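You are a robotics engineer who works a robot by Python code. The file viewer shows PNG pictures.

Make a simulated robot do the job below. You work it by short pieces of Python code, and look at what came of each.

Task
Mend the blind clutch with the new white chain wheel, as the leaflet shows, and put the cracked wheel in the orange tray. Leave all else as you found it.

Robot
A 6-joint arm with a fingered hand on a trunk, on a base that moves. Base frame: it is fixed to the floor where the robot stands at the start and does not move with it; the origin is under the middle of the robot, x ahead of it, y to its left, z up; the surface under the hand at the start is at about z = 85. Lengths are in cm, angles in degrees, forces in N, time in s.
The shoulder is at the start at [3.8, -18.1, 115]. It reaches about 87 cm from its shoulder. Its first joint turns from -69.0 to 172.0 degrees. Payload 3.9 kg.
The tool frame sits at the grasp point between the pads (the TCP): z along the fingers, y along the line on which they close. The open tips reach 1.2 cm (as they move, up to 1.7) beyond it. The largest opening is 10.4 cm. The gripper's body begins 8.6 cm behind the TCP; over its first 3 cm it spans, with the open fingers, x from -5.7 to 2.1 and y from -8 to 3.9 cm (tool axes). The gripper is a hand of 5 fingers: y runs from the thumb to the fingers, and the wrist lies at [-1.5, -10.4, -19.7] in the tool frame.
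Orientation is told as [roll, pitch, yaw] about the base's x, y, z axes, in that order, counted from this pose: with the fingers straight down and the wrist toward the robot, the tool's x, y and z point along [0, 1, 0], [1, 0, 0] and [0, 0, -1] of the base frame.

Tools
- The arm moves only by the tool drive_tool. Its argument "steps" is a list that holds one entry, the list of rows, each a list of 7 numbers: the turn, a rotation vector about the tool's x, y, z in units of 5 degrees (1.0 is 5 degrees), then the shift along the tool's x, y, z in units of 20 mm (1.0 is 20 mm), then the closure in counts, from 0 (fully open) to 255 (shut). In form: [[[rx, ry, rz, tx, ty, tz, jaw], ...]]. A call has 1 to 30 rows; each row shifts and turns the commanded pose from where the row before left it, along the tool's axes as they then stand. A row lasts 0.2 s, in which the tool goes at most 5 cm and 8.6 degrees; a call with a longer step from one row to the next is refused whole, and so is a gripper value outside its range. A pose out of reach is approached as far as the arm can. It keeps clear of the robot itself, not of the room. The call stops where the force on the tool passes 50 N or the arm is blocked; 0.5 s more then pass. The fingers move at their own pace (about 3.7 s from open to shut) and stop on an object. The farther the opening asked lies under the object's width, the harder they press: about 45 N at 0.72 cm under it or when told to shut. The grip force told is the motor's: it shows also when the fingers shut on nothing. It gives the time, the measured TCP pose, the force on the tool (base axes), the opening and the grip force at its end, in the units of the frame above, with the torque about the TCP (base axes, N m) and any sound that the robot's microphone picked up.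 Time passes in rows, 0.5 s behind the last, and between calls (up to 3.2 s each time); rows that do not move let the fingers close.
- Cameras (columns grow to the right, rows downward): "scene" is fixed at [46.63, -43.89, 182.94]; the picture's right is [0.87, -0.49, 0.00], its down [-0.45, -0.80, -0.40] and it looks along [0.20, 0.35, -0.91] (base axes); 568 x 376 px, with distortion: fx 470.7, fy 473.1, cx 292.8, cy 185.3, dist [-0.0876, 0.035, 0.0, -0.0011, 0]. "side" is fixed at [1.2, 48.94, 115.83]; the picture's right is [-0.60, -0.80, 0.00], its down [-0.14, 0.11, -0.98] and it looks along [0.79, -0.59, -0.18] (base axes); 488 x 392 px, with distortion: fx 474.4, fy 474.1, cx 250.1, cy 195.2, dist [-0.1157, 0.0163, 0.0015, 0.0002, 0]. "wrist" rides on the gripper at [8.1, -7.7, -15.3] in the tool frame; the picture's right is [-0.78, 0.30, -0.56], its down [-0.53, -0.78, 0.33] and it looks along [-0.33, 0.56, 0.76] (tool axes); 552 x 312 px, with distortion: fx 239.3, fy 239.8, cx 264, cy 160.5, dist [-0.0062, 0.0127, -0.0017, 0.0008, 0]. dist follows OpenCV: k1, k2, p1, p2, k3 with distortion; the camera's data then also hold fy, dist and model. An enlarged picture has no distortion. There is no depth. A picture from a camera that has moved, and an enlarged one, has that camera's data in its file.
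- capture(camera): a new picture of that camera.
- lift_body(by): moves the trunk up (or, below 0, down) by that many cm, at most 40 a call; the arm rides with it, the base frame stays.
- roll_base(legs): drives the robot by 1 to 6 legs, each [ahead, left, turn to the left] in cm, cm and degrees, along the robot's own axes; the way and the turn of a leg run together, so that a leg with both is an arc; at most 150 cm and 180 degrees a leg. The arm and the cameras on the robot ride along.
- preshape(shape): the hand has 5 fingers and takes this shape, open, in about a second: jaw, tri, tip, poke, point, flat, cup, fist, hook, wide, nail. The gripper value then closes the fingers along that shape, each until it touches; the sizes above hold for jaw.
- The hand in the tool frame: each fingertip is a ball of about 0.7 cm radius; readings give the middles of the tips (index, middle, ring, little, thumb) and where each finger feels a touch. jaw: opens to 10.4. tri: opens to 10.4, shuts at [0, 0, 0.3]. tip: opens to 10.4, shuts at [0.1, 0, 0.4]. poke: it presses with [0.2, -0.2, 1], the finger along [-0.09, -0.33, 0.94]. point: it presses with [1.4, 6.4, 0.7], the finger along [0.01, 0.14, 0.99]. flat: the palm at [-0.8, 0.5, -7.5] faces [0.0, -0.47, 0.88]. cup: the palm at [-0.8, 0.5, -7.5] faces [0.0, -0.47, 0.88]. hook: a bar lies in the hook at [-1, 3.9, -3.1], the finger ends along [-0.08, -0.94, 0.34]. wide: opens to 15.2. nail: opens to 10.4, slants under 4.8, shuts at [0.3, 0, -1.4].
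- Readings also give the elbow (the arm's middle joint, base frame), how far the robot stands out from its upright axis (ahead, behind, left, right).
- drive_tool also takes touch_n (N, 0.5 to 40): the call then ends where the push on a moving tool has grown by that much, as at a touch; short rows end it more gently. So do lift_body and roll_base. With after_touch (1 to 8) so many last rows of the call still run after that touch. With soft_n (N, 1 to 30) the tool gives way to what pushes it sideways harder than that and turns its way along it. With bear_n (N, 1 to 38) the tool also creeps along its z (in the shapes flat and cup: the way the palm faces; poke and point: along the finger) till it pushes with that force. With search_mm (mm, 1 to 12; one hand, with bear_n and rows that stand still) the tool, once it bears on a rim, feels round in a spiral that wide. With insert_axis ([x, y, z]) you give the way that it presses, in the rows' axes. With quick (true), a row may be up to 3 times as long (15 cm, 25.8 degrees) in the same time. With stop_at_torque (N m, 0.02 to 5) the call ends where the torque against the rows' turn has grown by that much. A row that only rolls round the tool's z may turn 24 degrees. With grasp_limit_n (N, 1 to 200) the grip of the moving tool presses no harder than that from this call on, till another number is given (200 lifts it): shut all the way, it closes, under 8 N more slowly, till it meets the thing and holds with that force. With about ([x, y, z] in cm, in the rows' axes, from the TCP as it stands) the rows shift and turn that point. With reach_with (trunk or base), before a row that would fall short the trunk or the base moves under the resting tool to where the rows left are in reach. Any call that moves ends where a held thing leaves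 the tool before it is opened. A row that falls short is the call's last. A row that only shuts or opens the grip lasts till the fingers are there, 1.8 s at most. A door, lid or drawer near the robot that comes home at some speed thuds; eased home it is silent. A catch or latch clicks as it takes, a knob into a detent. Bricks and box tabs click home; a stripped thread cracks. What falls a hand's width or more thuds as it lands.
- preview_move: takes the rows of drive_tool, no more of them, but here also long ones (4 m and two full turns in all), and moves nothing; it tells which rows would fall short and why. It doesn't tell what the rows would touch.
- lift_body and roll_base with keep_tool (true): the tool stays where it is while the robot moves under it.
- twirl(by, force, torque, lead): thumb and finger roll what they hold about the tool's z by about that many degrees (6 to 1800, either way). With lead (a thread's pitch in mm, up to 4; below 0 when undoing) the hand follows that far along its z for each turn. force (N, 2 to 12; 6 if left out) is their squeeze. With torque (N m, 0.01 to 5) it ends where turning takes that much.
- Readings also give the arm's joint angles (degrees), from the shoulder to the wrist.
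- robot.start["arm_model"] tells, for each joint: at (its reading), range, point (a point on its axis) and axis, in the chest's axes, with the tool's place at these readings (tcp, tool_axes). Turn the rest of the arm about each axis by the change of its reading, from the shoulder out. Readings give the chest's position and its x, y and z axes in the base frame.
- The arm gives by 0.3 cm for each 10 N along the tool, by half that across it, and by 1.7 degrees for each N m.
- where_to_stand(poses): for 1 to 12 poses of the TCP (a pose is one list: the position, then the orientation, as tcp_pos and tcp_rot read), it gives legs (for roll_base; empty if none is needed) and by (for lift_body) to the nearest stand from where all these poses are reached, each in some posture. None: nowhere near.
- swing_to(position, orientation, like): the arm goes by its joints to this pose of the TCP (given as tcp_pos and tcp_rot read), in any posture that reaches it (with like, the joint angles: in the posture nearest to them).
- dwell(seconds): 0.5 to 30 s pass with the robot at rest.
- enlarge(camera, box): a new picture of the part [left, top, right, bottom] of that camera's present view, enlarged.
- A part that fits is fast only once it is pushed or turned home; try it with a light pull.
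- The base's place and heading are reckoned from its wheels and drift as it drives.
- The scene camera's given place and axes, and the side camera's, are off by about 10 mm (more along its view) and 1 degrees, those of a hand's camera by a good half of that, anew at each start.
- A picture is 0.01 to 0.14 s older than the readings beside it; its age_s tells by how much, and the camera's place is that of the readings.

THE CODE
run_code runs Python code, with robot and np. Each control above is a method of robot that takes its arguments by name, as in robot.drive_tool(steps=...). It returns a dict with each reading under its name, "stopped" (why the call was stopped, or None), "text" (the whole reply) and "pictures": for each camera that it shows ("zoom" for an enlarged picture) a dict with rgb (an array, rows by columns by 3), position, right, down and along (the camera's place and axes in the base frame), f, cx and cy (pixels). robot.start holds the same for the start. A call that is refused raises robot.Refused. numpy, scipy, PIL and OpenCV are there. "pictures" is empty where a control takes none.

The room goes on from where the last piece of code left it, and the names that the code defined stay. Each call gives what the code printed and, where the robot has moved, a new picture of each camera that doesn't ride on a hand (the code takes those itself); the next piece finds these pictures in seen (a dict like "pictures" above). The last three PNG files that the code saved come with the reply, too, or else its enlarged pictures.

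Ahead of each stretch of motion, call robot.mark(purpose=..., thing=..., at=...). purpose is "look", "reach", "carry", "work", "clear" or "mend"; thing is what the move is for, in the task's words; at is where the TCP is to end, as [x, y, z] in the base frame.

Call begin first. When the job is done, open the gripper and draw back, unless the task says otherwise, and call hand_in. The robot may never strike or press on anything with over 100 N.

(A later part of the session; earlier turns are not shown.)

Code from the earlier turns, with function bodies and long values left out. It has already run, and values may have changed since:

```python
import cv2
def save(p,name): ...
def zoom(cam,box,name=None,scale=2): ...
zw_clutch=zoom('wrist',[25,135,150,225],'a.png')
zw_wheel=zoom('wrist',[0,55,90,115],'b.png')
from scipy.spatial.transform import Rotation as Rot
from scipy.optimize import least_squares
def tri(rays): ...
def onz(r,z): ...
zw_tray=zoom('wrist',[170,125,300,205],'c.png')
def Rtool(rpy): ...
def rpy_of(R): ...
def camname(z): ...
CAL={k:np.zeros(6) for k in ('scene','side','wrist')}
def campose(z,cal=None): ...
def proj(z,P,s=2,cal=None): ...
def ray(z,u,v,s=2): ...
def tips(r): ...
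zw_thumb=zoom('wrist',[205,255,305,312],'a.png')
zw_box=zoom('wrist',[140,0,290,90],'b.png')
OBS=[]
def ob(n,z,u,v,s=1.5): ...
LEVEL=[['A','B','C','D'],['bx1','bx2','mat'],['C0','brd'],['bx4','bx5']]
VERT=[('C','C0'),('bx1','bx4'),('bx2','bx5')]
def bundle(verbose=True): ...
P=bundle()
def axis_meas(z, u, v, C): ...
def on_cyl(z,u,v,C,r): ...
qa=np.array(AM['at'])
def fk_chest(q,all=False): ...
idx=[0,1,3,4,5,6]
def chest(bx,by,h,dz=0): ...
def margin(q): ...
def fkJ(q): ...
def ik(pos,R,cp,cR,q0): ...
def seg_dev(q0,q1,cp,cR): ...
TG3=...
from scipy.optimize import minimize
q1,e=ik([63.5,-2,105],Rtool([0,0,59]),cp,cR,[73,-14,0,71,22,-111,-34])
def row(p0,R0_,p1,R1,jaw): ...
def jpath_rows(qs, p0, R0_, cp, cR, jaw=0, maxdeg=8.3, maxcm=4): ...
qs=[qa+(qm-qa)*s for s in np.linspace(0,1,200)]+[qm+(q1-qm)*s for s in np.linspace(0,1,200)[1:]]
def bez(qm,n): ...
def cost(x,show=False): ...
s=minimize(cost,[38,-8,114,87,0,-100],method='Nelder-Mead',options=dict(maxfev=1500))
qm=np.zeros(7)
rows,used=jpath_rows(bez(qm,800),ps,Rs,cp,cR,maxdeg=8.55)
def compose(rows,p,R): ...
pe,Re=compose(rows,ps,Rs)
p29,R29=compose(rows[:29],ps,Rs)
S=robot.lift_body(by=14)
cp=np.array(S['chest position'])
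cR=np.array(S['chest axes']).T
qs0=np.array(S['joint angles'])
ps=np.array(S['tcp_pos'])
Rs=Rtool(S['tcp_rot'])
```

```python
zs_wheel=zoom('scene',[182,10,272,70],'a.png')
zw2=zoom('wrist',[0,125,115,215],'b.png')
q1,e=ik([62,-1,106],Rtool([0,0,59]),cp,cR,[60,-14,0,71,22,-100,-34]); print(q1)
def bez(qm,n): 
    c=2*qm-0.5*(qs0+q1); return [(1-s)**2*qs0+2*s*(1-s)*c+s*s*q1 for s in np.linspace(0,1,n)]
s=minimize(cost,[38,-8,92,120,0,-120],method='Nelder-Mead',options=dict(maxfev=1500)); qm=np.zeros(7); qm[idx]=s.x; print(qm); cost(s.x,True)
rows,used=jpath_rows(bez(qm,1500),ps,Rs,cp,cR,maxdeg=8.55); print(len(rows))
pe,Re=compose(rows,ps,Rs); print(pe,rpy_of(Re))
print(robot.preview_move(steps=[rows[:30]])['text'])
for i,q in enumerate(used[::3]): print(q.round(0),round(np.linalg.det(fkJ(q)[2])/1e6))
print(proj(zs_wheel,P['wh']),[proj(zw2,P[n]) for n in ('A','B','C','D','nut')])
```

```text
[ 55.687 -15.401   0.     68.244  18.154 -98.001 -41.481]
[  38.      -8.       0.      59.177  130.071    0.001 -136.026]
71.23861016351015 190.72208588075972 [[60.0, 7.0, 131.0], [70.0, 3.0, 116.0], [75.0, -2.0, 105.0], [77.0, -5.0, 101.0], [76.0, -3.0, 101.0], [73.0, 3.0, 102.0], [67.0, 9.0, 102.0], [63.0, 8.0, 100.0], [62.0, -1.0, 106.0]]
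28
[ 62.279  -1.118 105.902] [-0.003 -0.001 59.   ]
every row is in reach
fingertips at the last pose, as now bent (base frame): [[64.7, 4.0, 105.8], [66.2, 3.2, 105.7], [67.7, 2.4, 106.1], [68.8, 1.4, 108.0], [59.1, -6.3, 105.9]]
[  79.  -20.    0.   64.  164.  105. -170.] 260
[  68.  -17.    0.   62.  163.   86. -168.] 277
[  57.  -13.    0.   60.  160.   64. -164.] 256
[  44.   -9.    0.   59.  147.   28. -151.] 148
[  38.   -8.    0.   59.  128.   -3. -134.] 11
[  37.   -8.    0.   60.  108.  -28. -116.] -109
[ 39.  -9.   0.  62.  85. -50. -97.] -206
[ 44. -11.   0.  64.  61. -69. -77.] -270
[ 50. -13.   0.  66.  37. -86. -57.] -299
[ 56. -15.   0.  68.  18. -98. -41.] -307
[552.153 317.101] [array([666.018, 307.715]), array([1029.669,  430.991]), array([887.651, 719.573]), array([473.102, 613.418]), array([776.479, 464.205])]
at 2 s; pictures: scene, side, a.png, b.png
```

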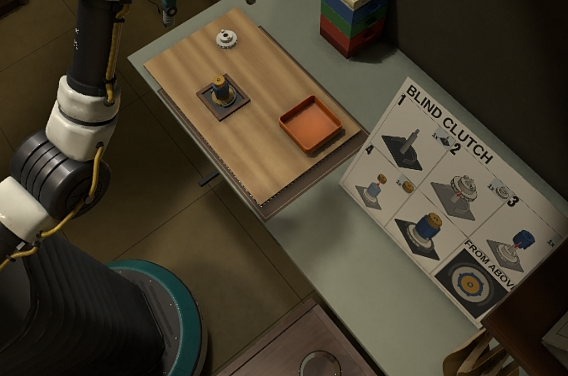

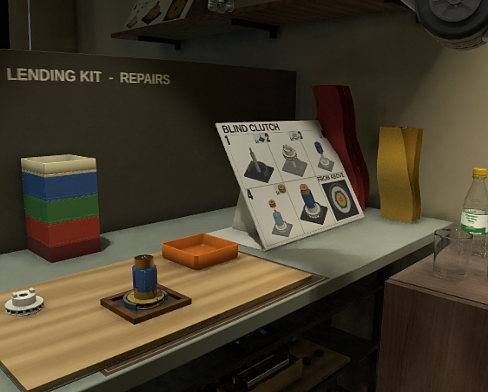

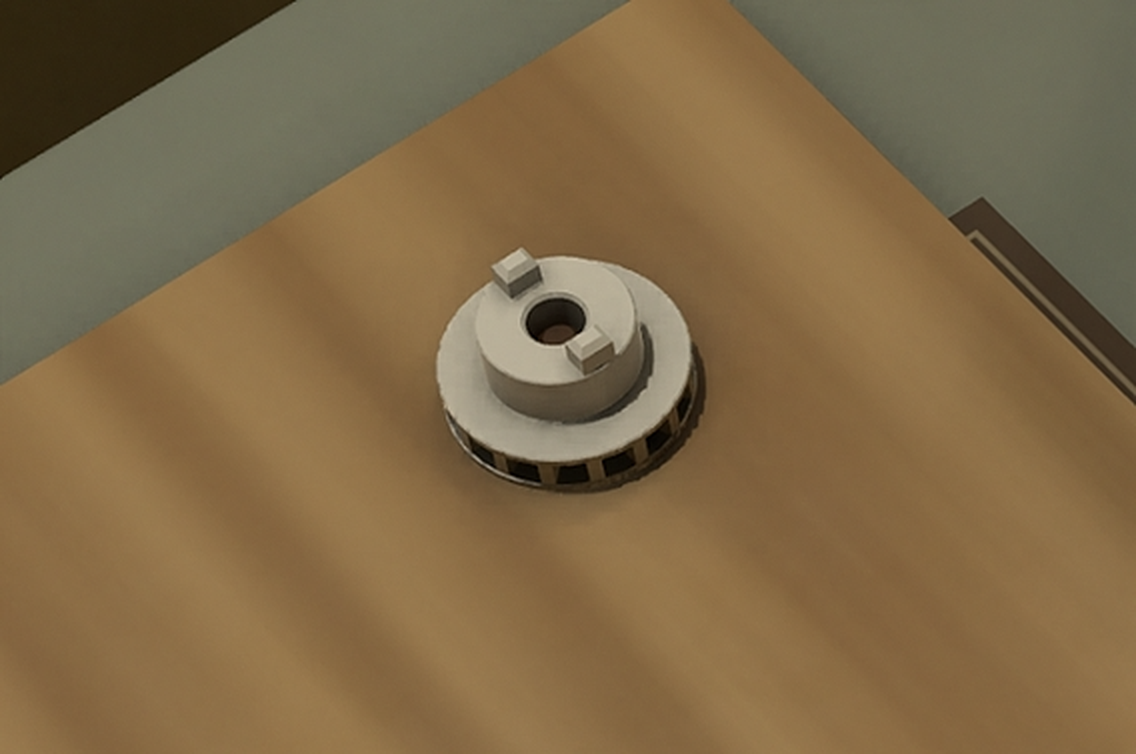

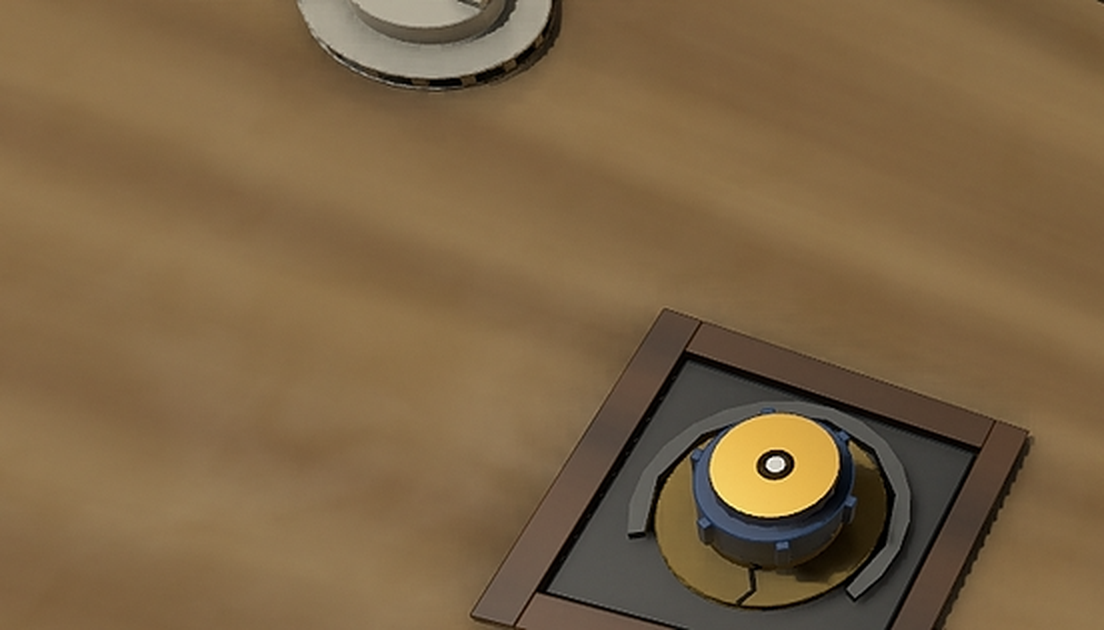

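```python
ob('wh',zs_wheel,555,319)
for n,u,v in [('A',665,308),('B',1029,432),('D',471,614),('nut',775,465)]: ob(n,zw2,u,v,2)
P=bundle(False)
qm=np.array([38,-8,0,76,126,0,-130.]); cost(qm[idx],True)
rows,used=jpath_rows(bez(qm,2500),ps,Rs,cp,cR,maxdeg=8.55,maxcm=4.5); print(len(rows))
rows=rows[:30]
for r_ in rows: r_[6]=120.
pv=robot.preview_move(steps=[rows])['text']; print(pv)
if pv.startswith('every row'):
    r=robot.preshape(shape='tip'); print(r['fingertips'])
    S=robot.drive_tool(steps=[rows]); print(S['text'])
```

```text
64.40601625791328 213.81247501205004 [[60.0, 7.0, 131.0], [70.0, 2.0, 121.0], [76.0, -4.0, 116.0], [77.0, -7.0, 115.0], [76.0, -5.0, 116.0], [72.0, 1.0, 116.0], [68.0, 7.0, 111.0], [65.0, 7.0, 105.0], [62.0, -1.0, 106.0]]
27
every row is in reach
fingertips at the last pose, as now bent (base frame): [[64.7, 4.1, 105.8], [66.2, 3.3, 105.7], [67.7, 2.4, 106.1], [68.8, 1.4, 108.0], [59.2, -6.3, 105.9]]
[[-0.02, 5.76, 0.22], [-0.95, -0.37, -4.3], [-2.45, -0.71, -5.11], [-3.66, -0.88, -5.63], [0.07, -5.9, 0.11]]
clock: 9.7
tcp_pos: [62.37, -1.15, 106.11]
tcp_rot: [-0.4, -0.1, 58.5]
ft_force: [0.1, 0.0, 0.7]
moment: [0.01, 0.01, 0.01]
width: 5.42
gripper_force: 0.0
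shape: tip
fingertips: [[0.02, 3.43, 0.38], [-0.79, -0.42, -4.68], [-2.48, -0.66, -5.55], [-3.58, -0.84, -6.16], [0.0, -3.51, 0.28]]
joint angles: [55.4, -15.6, 0.0, 69.1, 17.6, -98.0, -41.2]
elbow: [28.75, -9.21, 113.6]
joints allow a turn about the tool's z of: [10.0, -40.0]
trunk travel left (down, up): [-39.8, 5.9]
robot x, y, heading: [-0.36, -0.03, 0.2]
stands out: [68.7, 28.4, 28.4, 28.4]
chest position: [-2.5, -0.17, 129.61]
chest axes: [[0.9999, 0.0, -0.0122], [0.0, 1.0, 0.0011], [0.0122, -0.0011, 0.9999]]
at 10 s; pictures: scene, side
```

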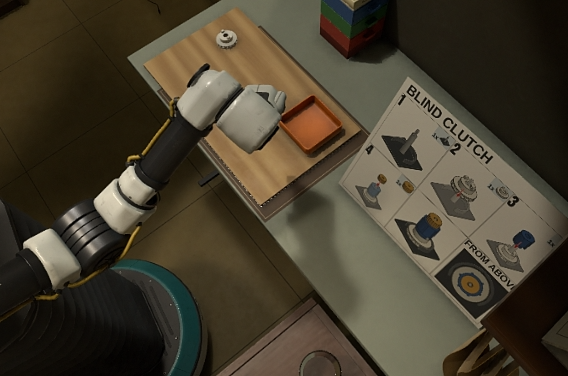

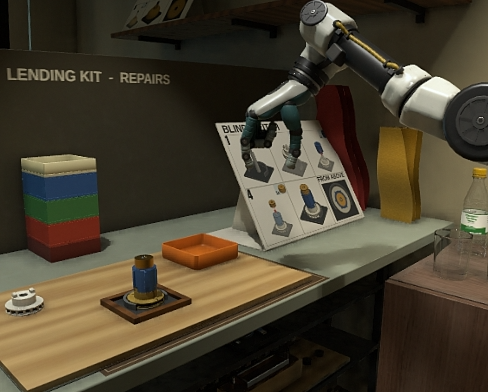

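```python
def fullpix(cam,Pw):
    z=robot.capture(camera=cam)['pictures'][cam]
    o,Rc=campose(z); q=(np.asarray(Pw,float).reshape(-1,3)-o)@Rc
    K=np.array([[z['f'],0,z['cx']],[0,z['fy'],z['cy']],[0,0,1]])
    return cv2.projectPoints(q,np.zeros(3),np.zeros(3),K,np.array(z['dist']))[0].reshape(-1,2),z
def zoom_at(cam,Pw,hw,name=None):
    uv,z=fullpix(cam,Pw); u,v=uv.mean(0); H,Wd=z['rgb'].shape[:2]; hh=hw*H/Wd
    u=np.clip(u,hw,Wd-hw); v=np.clip(v,hh,H-hh)
    return zoom(cam,[int(round(x)) for x in (u-hw,v-hh,u+hw,v+hh)],name)
T1=tips(S)
zd_h1=zoom_at('side',T1[[0,4]],45,'a.png'); print(proj(zd_h1,T1[[0,4]]))
zw3=zoom('wrist',[0,0,552,312],'b.png'); print(proj(zw3,T1[[0,4]]),{n:proj(zw3,P[n]).round(0).tolist() for n in ('A','B','C','D','nut','wh','bx1','bx2')})
zw3b=zoom_at('wrist',P['nut'],70,'c.png'); print({n:proj(zw3b,P[n]).round(0).tolist() for n in ('A','B','C','C0','D','nut','wh')})
```

```text
[[261.225 396.687]
 [704.362 388.897]]
[[558.67  343.69 ]
 [508.413 500.959]] {'A': [413.0, 134.0], 'B': [440.0, 234.0], 'C': [331.0, 232.0], 'D': [306.0, 118.0], 'nut': [404.0, 129.0], 'wh': [456.0, 58.0], 'bx1': [612.0, 201.0], 'bx2': [640.0, 281.0]}
{'A': [590.0, 333.0], 'B': [693.0, 721.0], 'C': [268.0, 715.0], 'C0': [257.0, 735.0], 'D': [169.0, 271.0], 'nut': [552.0, 312.0], 'wh': [757.0, 36.0]}
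at 10 s; pictures: a.png, b.png, c.png
```

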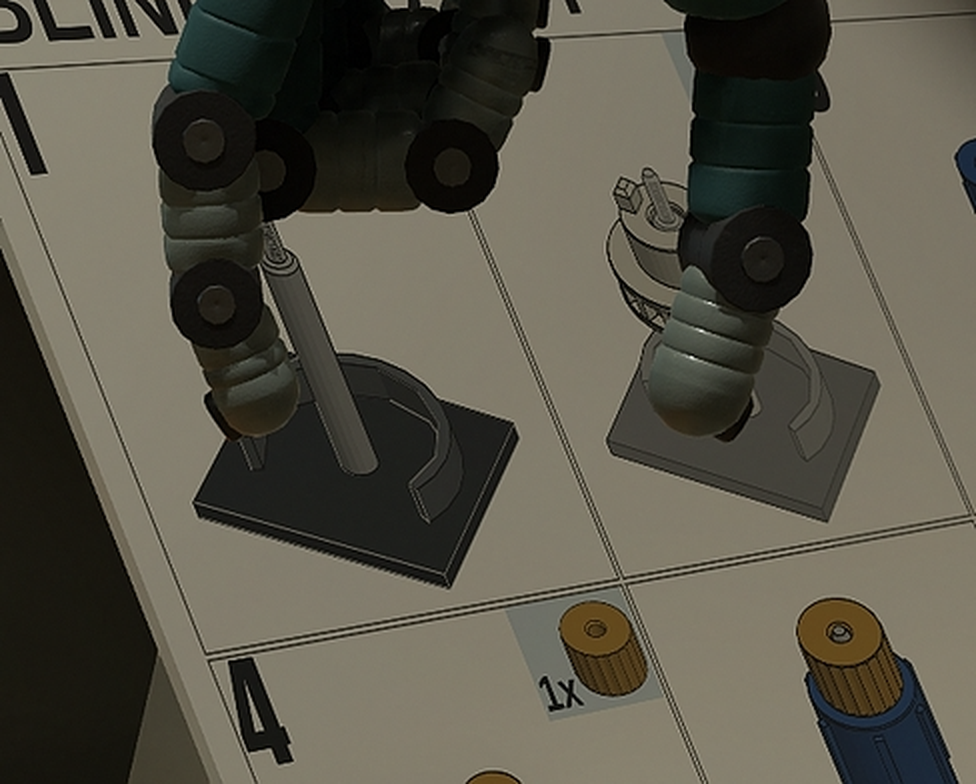

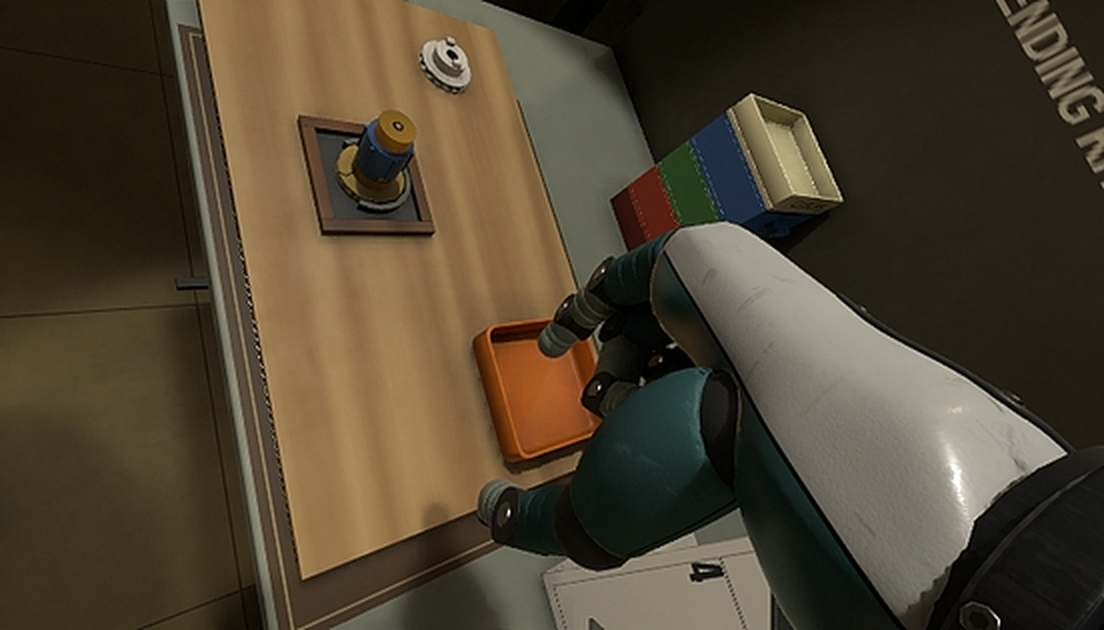

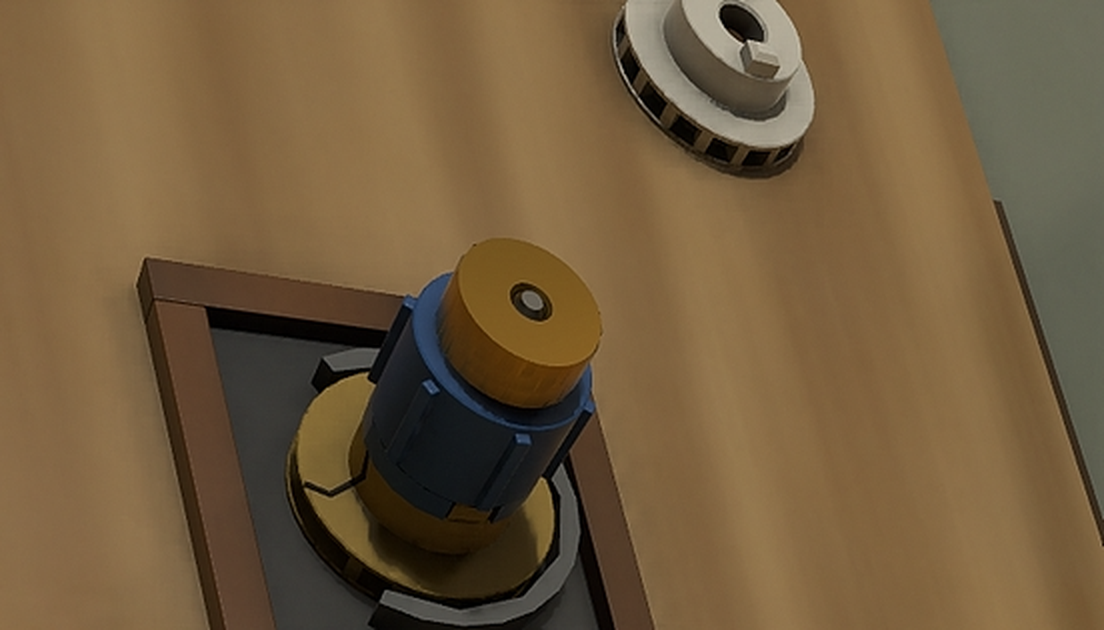

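```python
zw3c=zoom_at('wrist',[P['B'],P['C']],60,'a.png'); print({n:proj(zw3c,P[n]).round(0).tolist() for n in ('B','C','C0')})
zw3d=zoom('wrist',[120,215,300,312],'b.png'); print({n:proj(zw3d,P[n]).round(0).tolist() for n in ('brd','mat','matl','lf')},proj(zw3d,T1[4]))
zw3e=zoom('wrist',[255,80,430,190],'c.png'); print({n:proj(zw3e,P[n]).round(0).tolist() for n in ('bx1','bx3','bx4')},proj(zw3e,T1[0]))
```

```text
{'B': [799.0, 317.0], 'C': [304.0, 310.0], 'C0': [291.0, 334.0]}
{'brd': [212.0, 453.0], 'mat': [154.0, 668.0], 'matl': [186.0, 615.0], 'lf': [963.0, 473.0]} [814.566 223.108]
{'bx1': [332.0, 115.0], 'bx3': [851.0, 99.0], 'bx4': [463.0, 17.0]} [181.268 518.42 ]
at 10 s; pictures: a.png, b.png, c.png
```

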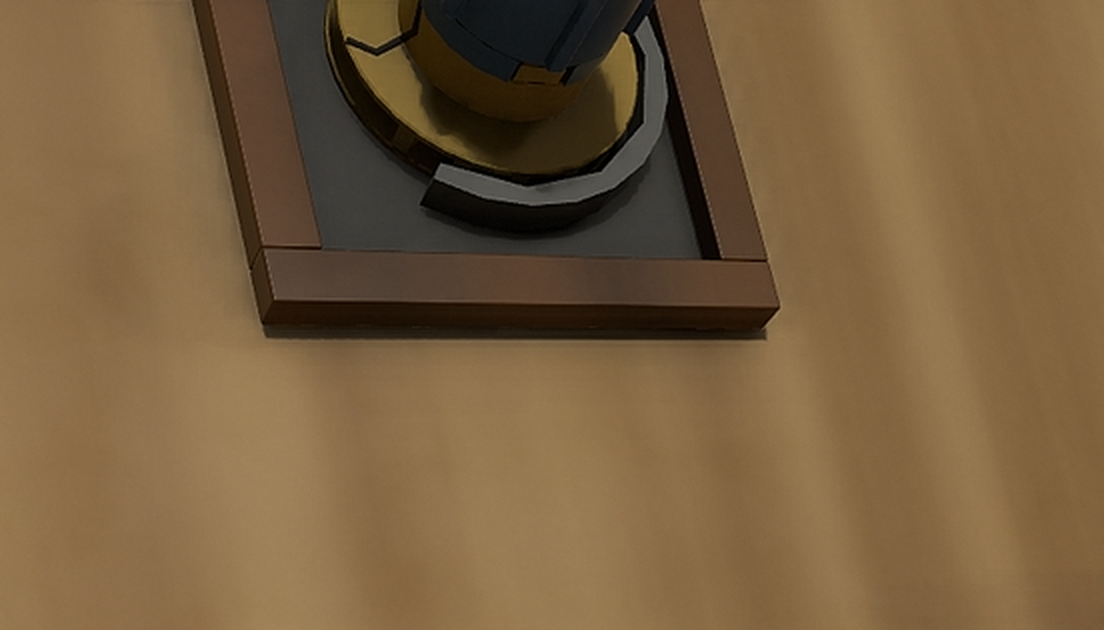

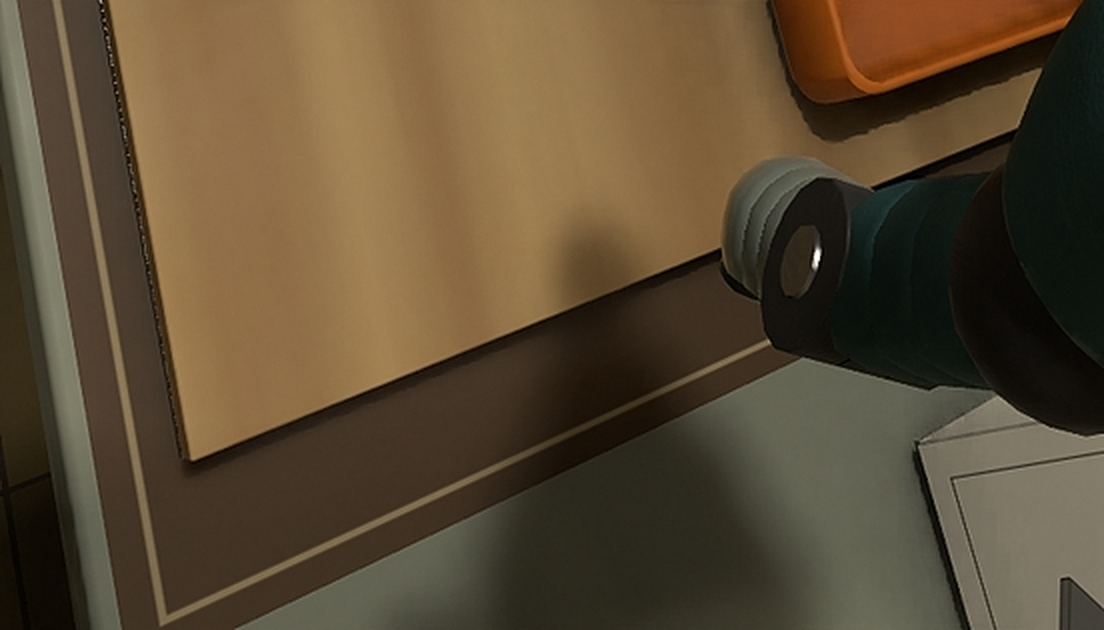

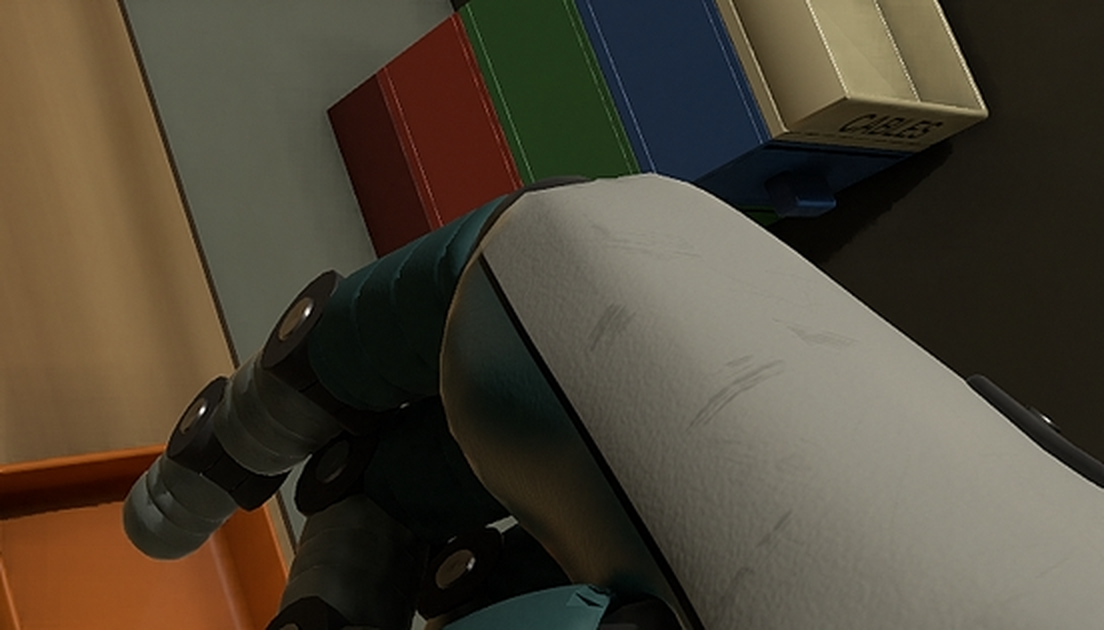

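```python
POSES={}  # id -> (p,R,epoch)
def addpose(k,S,epoch,pics=()):
    POSES[k]=(np.array(S['tcp_pos'],float),Rtool(S['tcp_rot']),epoch)
    for z in pics: z['pose']=k
addpose('p0',robot.start,0,[zw_clutch,zw_wheel,zw_tray,zw_thumb,zw_box])
addpose('p1',{'tcp_pos':[60.54,6.99,131.39],'tcp_rot':[-0.1,0,0]},0,[zw2])
addpose('p2',S,0,[zw3,zw3b,zw3c,zw3d,zw3e])
TIPS={'t0_%d'%i:('p0',np.array(robot.start['fingertips'][i])) for i in range(5)}
for i in (0,4): TIPS['t2_%d'%i]=('p2',np.array(S['fingertips'][i]))
ob('t2_0',zd_h1,256,394,3); ob('t2_4',zd_h1,698,386,3); ob('t2_0',zw3e,168,515,4); ob('t2_4',zw3d,790,228,6)
for n,u,v in [('D',147,259),('nut',531,301),('wh',740,22)]: ob(n,zw3b,u,v)
for n,u,v in [('B',779,307),('C',274,302),('C0',263,324)]: ob(n,zw3c,u,v)
for n,u,v in [('brd',190,460),('matl',164,621),('lf',952,479)]: ob(n,zw3d,u,v)
for n,u,v in [('bx1',327,110),('bx3',847,97),('bx4',458,12)]: ob(n,zw3e,u,v)
DR=np.zeros(3); PC={}
def rv(v): return cv2.Rodrigues(np.radians(np.asarray(v,float)))[0]
def drift_T(dr):  # reported -> world, about the clutch
    Rz=rv([0,0,dr[2]]); c=np.array([63.2,21.8,0]); return Rz,c-Rz@c+[dr[0],dr[1],0]
def pose_T(k,pc,dr):
    p,R,ep=POSES[k]; c=pc.get(k,np.zeros(6)); Rr=rv(c[3:]); t=p+c[:3]-Rr@p
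    if ep: Rz,tz=drift_T(dr); return Rz@Rr,Rz@t+tz
    return Rr,t
def campose(z,cal=None,pc=None,dr=None):
    if '_R' not in z:
        U,_,Vt=np.linalg.svd(np.array([z['right'],z['down'],z['along']]).T); z['_R']=U@Vt; z['cam']=camname(z)
    c=(cal or CAL)[z['cam']]; o=np.array(z['position'])+z['_R']@c[:3]; Rc=z['_R']@rv(c[3:6])
    if z['cam']=='wrist':
        dr=DR if dr is None else dr
        R,t=pose_T(z['pose'],PC if pc is None else pc,dr) if 'pose' in z else drift_T(dr)
        o=R@o+t; Rc=R@Rc
    return o,Rc
def proj2(z,oR,Pw,s=2):
    q=(np.asarray(Pw,float)-oR[0])@oR[1]
    return np.stack([(q[...,0]/q[...,2]*z['f']+z['cx']+0.5)*s-0.5,(q[...,1]/q[...,2]*z['f']+z['cy']+0.5)*s-0.5],-1)
def proj(z,Pw,s=2): return proj2(z,campose(z),Pw,s)
def bundle(verbose=True,sp=0.05,sr=0.12):
    global DR
    names=sorted({o[0] for o in OBS if o[0] not in TIPS}); ks=list(POSES)
    P0=[P[n] if n in P else tri([ray(*o[1:4]) for o in OBS if o[0]==n])[0] for n in names]
    x0=np.concatenate([CAL['scene'],CAL['side'],CAL['wrist'],DR]+[PC.get(k,np.zeros(6)) for k in ks]+[np.ravel(P0)]); n0=21+6*len(ks)
    def unp(x): return {'scene':x[:6],'side':x[6:12],'wrist':x[12:18]},x[18:21],dict(zip(ks,x[21:n0].reshape(-1,6))),dict(zip(names,x[n0:].reshape(-1,3)))
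    def f(x,raw=False):
        cal,dr,pc,Pp=unp(x); r=[]; cache={}
        for n,(k,t) in TIPS.items():
            R,tt=pose_T(k,pc,dr); Pp[n]=R@(POSES[k][0]+POSES[k][1]@t)+tt
        for n,z,u,v,s in OBS:
            key=z.get('pose') or camname(z) if 'cam' not in z else (z.get('pose') or z['cam'])
            if key not in cache: cache[key]=campose(z,cal,pc,dr)
            r.append((proj2(z,cache[key],Pp[n])-[u,v])/(1 if raw else s))
        if raw: return r
        for L in LEVEL: r.append([(Pp[n][2]-Pp[L[0]][2])/(0.15 if n=='mat' else 0.02) for n in L[1:]])
        for a,b in VERT: r.append((Pp[a][:2]-Pp[b][:2])/0.03)
        for k,sc in (('scene',1),('side',1),('wrist',0.55)): r.append(cal[k]/(sc*np.array([0.7,0.7,1.2,0.7,0.7,0.7])))
        r.append(dr/3)
        for k in ks: r.append(pc[k]/[sp,sp,sp,sr,sr,sr])
        return np.concatenate(r)
    s=least_squares(f,x0,loss='soft_l1',f_scale=2); cal,DR,pc,Pp=unp(s.x); CAL.update(cal); PC.update(pc)
    sd=np.sqrt(np.diag(np.linalg.inv(s.jac.T@s.jac)))
    if verbose:
        print(cal,'drift',DR,sd[18:21]); print(pc)
        for n in ('nut','wh','A','C0','bx1'): i=names.index(n); print(n,Pp[n],sd[n0+3*i:n0+3*i+3])
        print([(o[0],camname(o[1])[:2],r.round(1).tolist()) for o,r in zip(OBS,f(s.x,True)) if np.linalg.norm(r)>1.5*o[4]])
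    return Pp
P=bundle()
```

```text
{'scene': array([ 0.494,  0.059,  0.385, -0.369, -0.943,  0.623]), 'side': array([-0.452, -0.012, -0.002, -0.524,  0.374, -0.537]), 'wrist': array([ 0.05 , -0.344,  0.176, -0.727, -0.212, -0.136])} drift [-0. -0. -0.] [3. 3. 3.]
{'p0': array([-0.091,  0.016,  0.006,  0.069,  0.033,  0.041]), 'p1': array([-0.007,  0.007, -0.003,  0.019,  0.03 ,  0.031]), 'p2': array([ 0.1  , -0.024, -0.002, -0.021, -0.113, -0.122])}
nut [63.108 21.738 93.742] [0.097 0.087 0.09 ]
wh [71.729 37.319 88.47 ] [0.158 0.143 0.115]
A [66.876 27.44  87.191] [0.122 0.108 0.111]
C0 [59.376 16.051 86.356] [0.09  0.079 0.111]
bx1 [94.19  27.685 85.112] [0.186 0.16  0.142]
[('t0_3', 'si', [-5.7, 5.2]), ('t0_4', 'sc', [-9.9, -13.9]), ('t0_1', 'wr', [-7.8, -4.5]), ('t0_4', 'wr', [-55.9, 8.4]), ('t2_0', 'wr', [6.0, 2.6]), ('t2_4', 'wr', [11.8, 0.7]), ('wh', 'wr', [2.4, 0.7])]
at 10 s; pictures: none, as the robot has not moved
```

```python
def leg_to(S,x,y,h):
    x0,y0,h0=S['robot x, y, heading']; dh=h-h0; a=np.radians(h0+dh/2); d=np.array([x-x0,y-y0])/np.sinc(dh/360)
    return [float(d[0]*np.cos(a)+d[1]*np.sin(a)),float(-d[0]*np.sin(a)+d[1]*np.cos(a)),float(dh)]
S=robot.roll_base(legs=[leg_to(S,1.2,11.8,10.3)]); print(S['text'])
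if not S['stopped']:
    S=robot.roll_base(legs=[leg_to(S,8.5,18,33)],keep_tool=True); print(S['text'])
```

```text
clock: 11.7
tcp_pos: [63.13, 21.51, 106.0]
tcp_rot: [-0.2, 0.1, 69.1]
ft_force: [0.0, -0.3, 0.1]
moment: [-0.01, -0.02, 0.02]
width: 5.42
gripper_force: 0.0
shape: tip
fingertips: [[0.02, 3.43, 0.38], [-0.79, -0.42, -4.68], [-2.48, -0.66, -5.55], [-3.58, -0.84, -6.16], [0.0, -3.51, 0.28]]
joint angles: [55.6, -15.6, 0.0, 68.9, 17.6, -98.2, -41.2]
elbow: [31.98, 7.93, 113.69]
trunk travel left (down, up): [-39.8, 5.9]
robot x, y, heading: [2.07, 12.0, 9.9]
stands out: [68.7, 30.4, 28.4, 29.6]
chest position: [-0.82, 11.16, 129.47]
chest axes: [[0.9837, 0.1792, -0.0121], [-0.1792, 0.9838, 0.0012], [0.0121, 0.001, 0.9999]]
clock: 15.4
tcp_pos: [62.93, 21.46, 105.9]
tcp_rot: [-0.5, -0.1, 69.1]
ft_force: [-0.7, -0.1, -0.7]
moment: [-0.01, 0.0, 0.0]
width: 5.42
gripper_force: 0.1
shape: tip
fingertips: [[0.02, 3.43, 0.38], [-0.79, -0.42, -4.68], [-2.48, -0.66, -5.55], [-3.58, -0.84, -6.16], [0.0, -3.51, 0.28]]
joint angles: [27.0, 28.7, 0.0, 118.2, 50.6, -103.4, -10.4]
elbow: [40.64, -1.47, 104.95]
trunk travel left (down, up): [-39.8, 5.9]
robot x, y, heading: [8.19, 17.43, 33.2]
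stands out: [53.6, 30.6, 28.4, 41.3]
chest position: [5.92, 15.79, 129.62]
chest axes: [[0.8354, 0.5496, -0.0117], [-0.5496, 0.8354, 0.0027], [0.0112, 0.0042, 0.9999]]
at 15 s; pictures: scene, side
```

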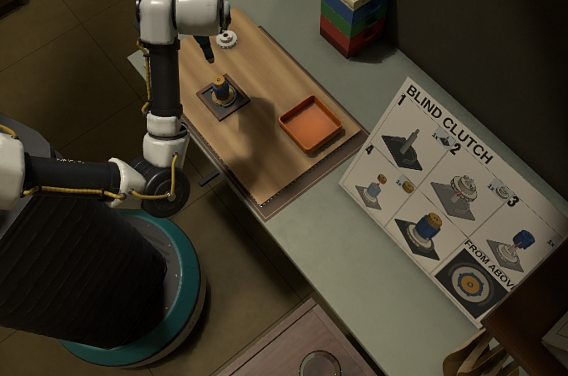

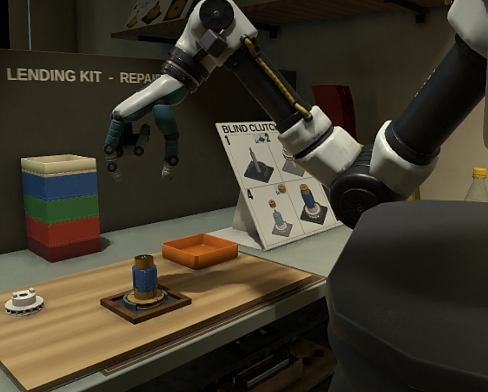

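```python
T3=tips(S); S3=S
zd3=zoom_at('side',T3[[0,4]],50,'a.png'); print(proj(zd3,T3[[0,4]]))
zw4=zoom_at('wrist',[P[n] for n in 'ABCD'],100,'b.png'); print({n:proj(zw4,P[n]).round(0).tolist() for n in ('A','B','C','C0','D','nut')})
zw5=zoom_at('wrist',P['wh'],60,'c.png'); print(proj(zw5,P['wh']),proj(zw5,T3[0]))
```

```text
[[247.793 405.676]
 [730.45  384.126]]
{'A': [724.0, 103.0], 'B': [751.0, 484.0], 'C': [368.0, 557.0], 'C0': [360.0, 555.0], 'D': [371.0, 107.0], 'nut': [666.0, 270.0]}
[548.627 314.492] [761.072 609.233]
at 15 s; pictures: a.png, b.png, c.png
```

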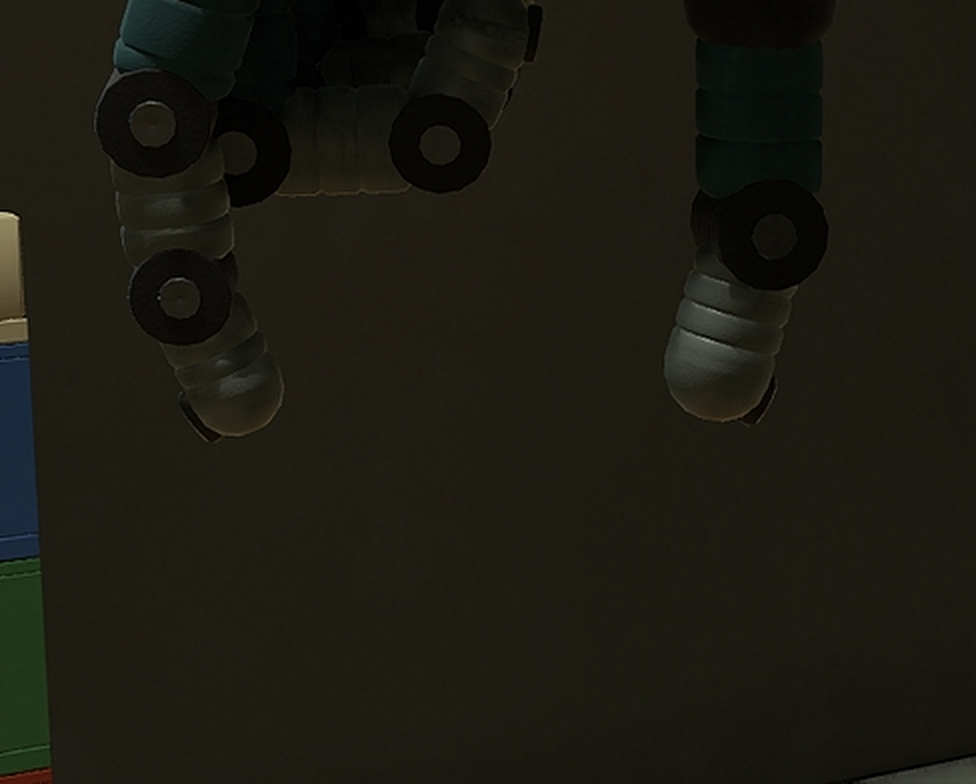

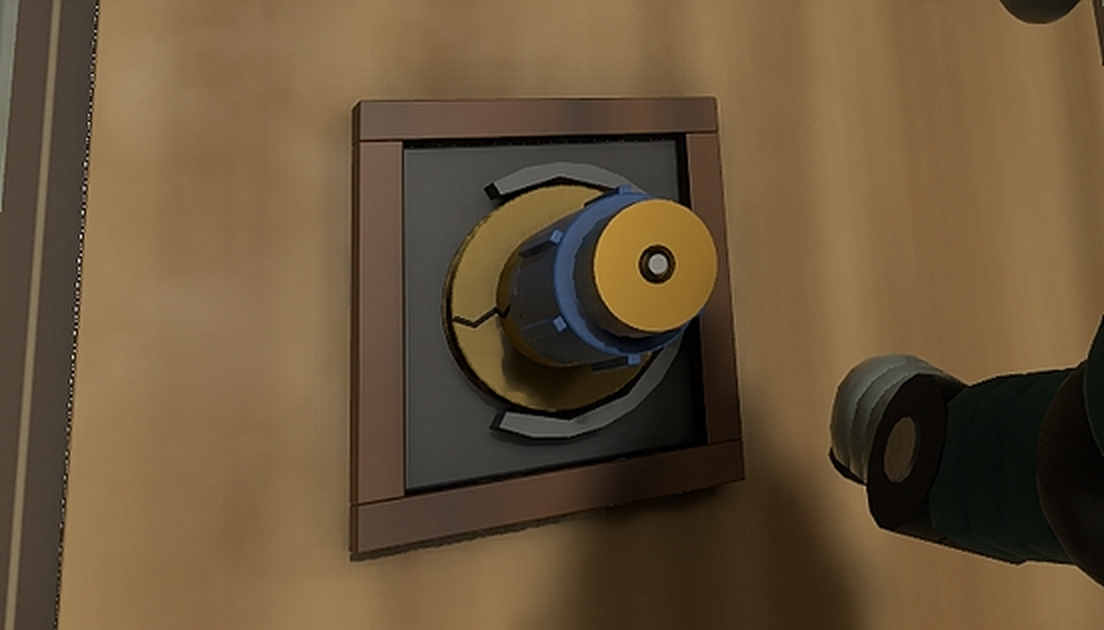

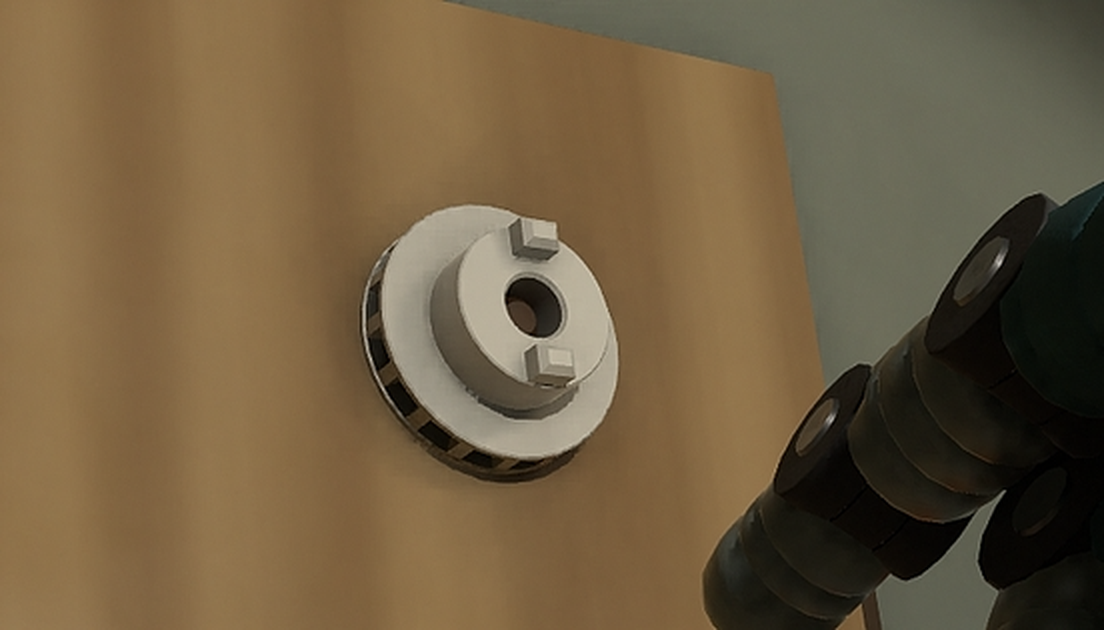

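```python
addpose('p3',S3,1,[zw4,zw5])
for i in (0,4): TIPS['t3_%d'%i]=('p3',np.array(S3['fingertips'][i]))
ob('t3_0',zd3,236,388,2); ob('t3_4',zd3,720,366,2)
for n,u,v in [('A',716,97),('B',745,479),('C',358,551),('D',360,101),('nut',657,264)]: ob(n,zw4,u,v)
ob('wh',zw5,534,306)
OBS[:]=[o for o in OBS if not (o[0]=='t0_4' and o[1] is zw_thumb)]
P=bundle(sp=0.08,sr=0.2)
def truepose(k):
    R,t=pose_T(k,PC,DR); return R@POSES[k][0]+t,R@POSES[k][1]
tp,tR=truepose('p3'); print(tp,rpy_of(tR))
cp=np.array(S['chest position']); cR=np.array(S['chest axes']).T; f_=fkJ(np.array(S['joint angles'])); print(cp+cR@f_[0],rpy_of(cR@f_[1]))
```

```text
{'scene': array([ 0.604,  0.062,  0.351, -0.383, -1.   ,  0.498]), 'side': array([-0.282,  0.144, -0.057, -0.465,  0.262, -0.532]), 'wrist': array([ 0.052, -0.316,  0.136, -0.695, -0.293, -0.252])} drift [ 0.196  0.032 -0.256] [0.152 0.127 0.259]
{'p0': array([-0.121,  0.013, -0.041,  0.049, -0.058,  0.015]), 'p1': array([ 0.002,  0.006, -0.004, -0.004, -0.01 ,  0.039]), 'p2': array([ 0.104, -0.019, -0.063,  0.051, -0.171, -0.122]), 'p3': array([ 0.   ,  0.   ,  0.141, -0.31 ,  0.137, -0.001])}
nut [63.048 21.764 93.667] [0.11  0.096 0.095]
wh [71.626 37.358 88.402] [0.169 0.15  0.117]
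A [66.801 27.471 87.117] [0.135 0.116 0.115]
C0 [59.321 16.057 86.274] [0.104 0.089 0.116]
bx1 [94.124 27.761 85.064] [0.196 0.172 0.146]
[('t0_4', 'sc', [-9.7, -14.0]), ('t0_1', 'wr', [-5.6, -5.4]), ('t2_0', 'wr', [7.5, 1.5]), ('t2_4', 'wr', [12.7, -2.3]), ('t3_0', 'si', [3.1, 1.9]), ('B', 'wr', [-2.2, -1.0]), ('nut', 'wr', [-2.7, 2.0])]
[ 63.125  21.493 106.041] [-0.483  0.238 68.843]
[ 62.713  21.335 106.332] [-0.484 -0.187 69.009]
at 15 s; pictures: none, as the robot has not moved
```

```python
def mkrows(p,R,way,step=2.5,deg=8):
    # way: list of (pos, R or None, jaw[, step])
    rows=[];p=np.array(p,float)
    for w in way:
        p1=np.array(w[0],float); R1=R if w[1] is None else w[1]; st=w[3] if len(w)>3 else step
        rvv=Rot.from_matrix(R.T@R1).as_rotvec(); n=max(1,int(np.ceil(max(np.linalg.norm(p1-p)/st,np.degrees(np.linalg.norm(rvv))/deg)-1e-6)))
        pp,Rp=p,R
        for i in range(1,n+1):
            pi=p+(p1-p)*i/n; Ri=R@Rot.from_rotvec(rvv*i/n).as_matrix()
            rows.append([float(x) for x in row(pp,Rp,pi,Ri,w[2])]); pp,Rp=pi,Ri
        p,R=p1,R1
    return rows
def brief(S):
    skip=('elbow','trunk','robot x','stands','chest','shape')
    print('\n'.join(l for l in S['text'].split('\n') if not l.startswith(skip)))
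def drive(rows,**k):
    global S
    S=robot.drive_tool(steps=[rows],**k); brief(S); return S
RW=Rtool([0,0,69]); C=P['nut'][:2].copy()
robot.mark(purpose='reach',thing='brass nut of the blind clutch',at=[62.9,21.7,93.5])
drive(mkrows(tp,tR,[([*C,96],RW,150)]))
T4=tips(S)
zd4=zoom_at('side',[*C,94],45,'a.png'); print(proj(zd4,T4[[0,4]]+[*DR[:2],0]),proj(zd4,P['nut']))
zw6=zoom_at('wrist',[*C,90],110,'b.png'); print({n:proj(zw6,P[n]).round(0).tolist() for n in ('A','B','C','C0','D','nut')})
zs4=zoom_at('scene',[*C,93],45,'c.png'); print(proj(zs4,T4[[0,4]]+[*DR[:2],0]),proj(zs4,P['nut']))
```

```text
clock: 17.0
tcp_pos: [62.95, 21.84, 95.86]
tcp_rot: [0.0, -0.5, 69.0]
ft_force: [0.0, 0.2, 0.2]
moment: [0.0, 0.0, -0.02]
width: 4.34
gripper_force: 0.1
fingertips: [[0.03, 2.78, 0.4], [-0.79, -0.42, -4.68], [-2.48, -0.66, -5.55], [-3.74, -0.77, -6.1], [0.0, -2.97, 0.3]]
joint angles: [16.7, 24.0, 0.0, 112.1, 43.6, -91.1, -19.9]
joints allow a turn about the tool's z of: [130.0, -50.0]
[[267.596 299.157]
 [697.943 264.854]] [493.118 411.442]
{'A': [647.0, 109.0], 'B': [702.0, 550.0], 'C': [270.0, 647.0], 'C0': [257.0, 643.0], 'D': [256.0, 98.0], 'nut': [650.0, 281.0]}
[[536.348 168.347]
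 [565.154 424.521]] [565.478 358.698]
at 17 s; pictures: scene, side, a.png, b.png, c.png
```

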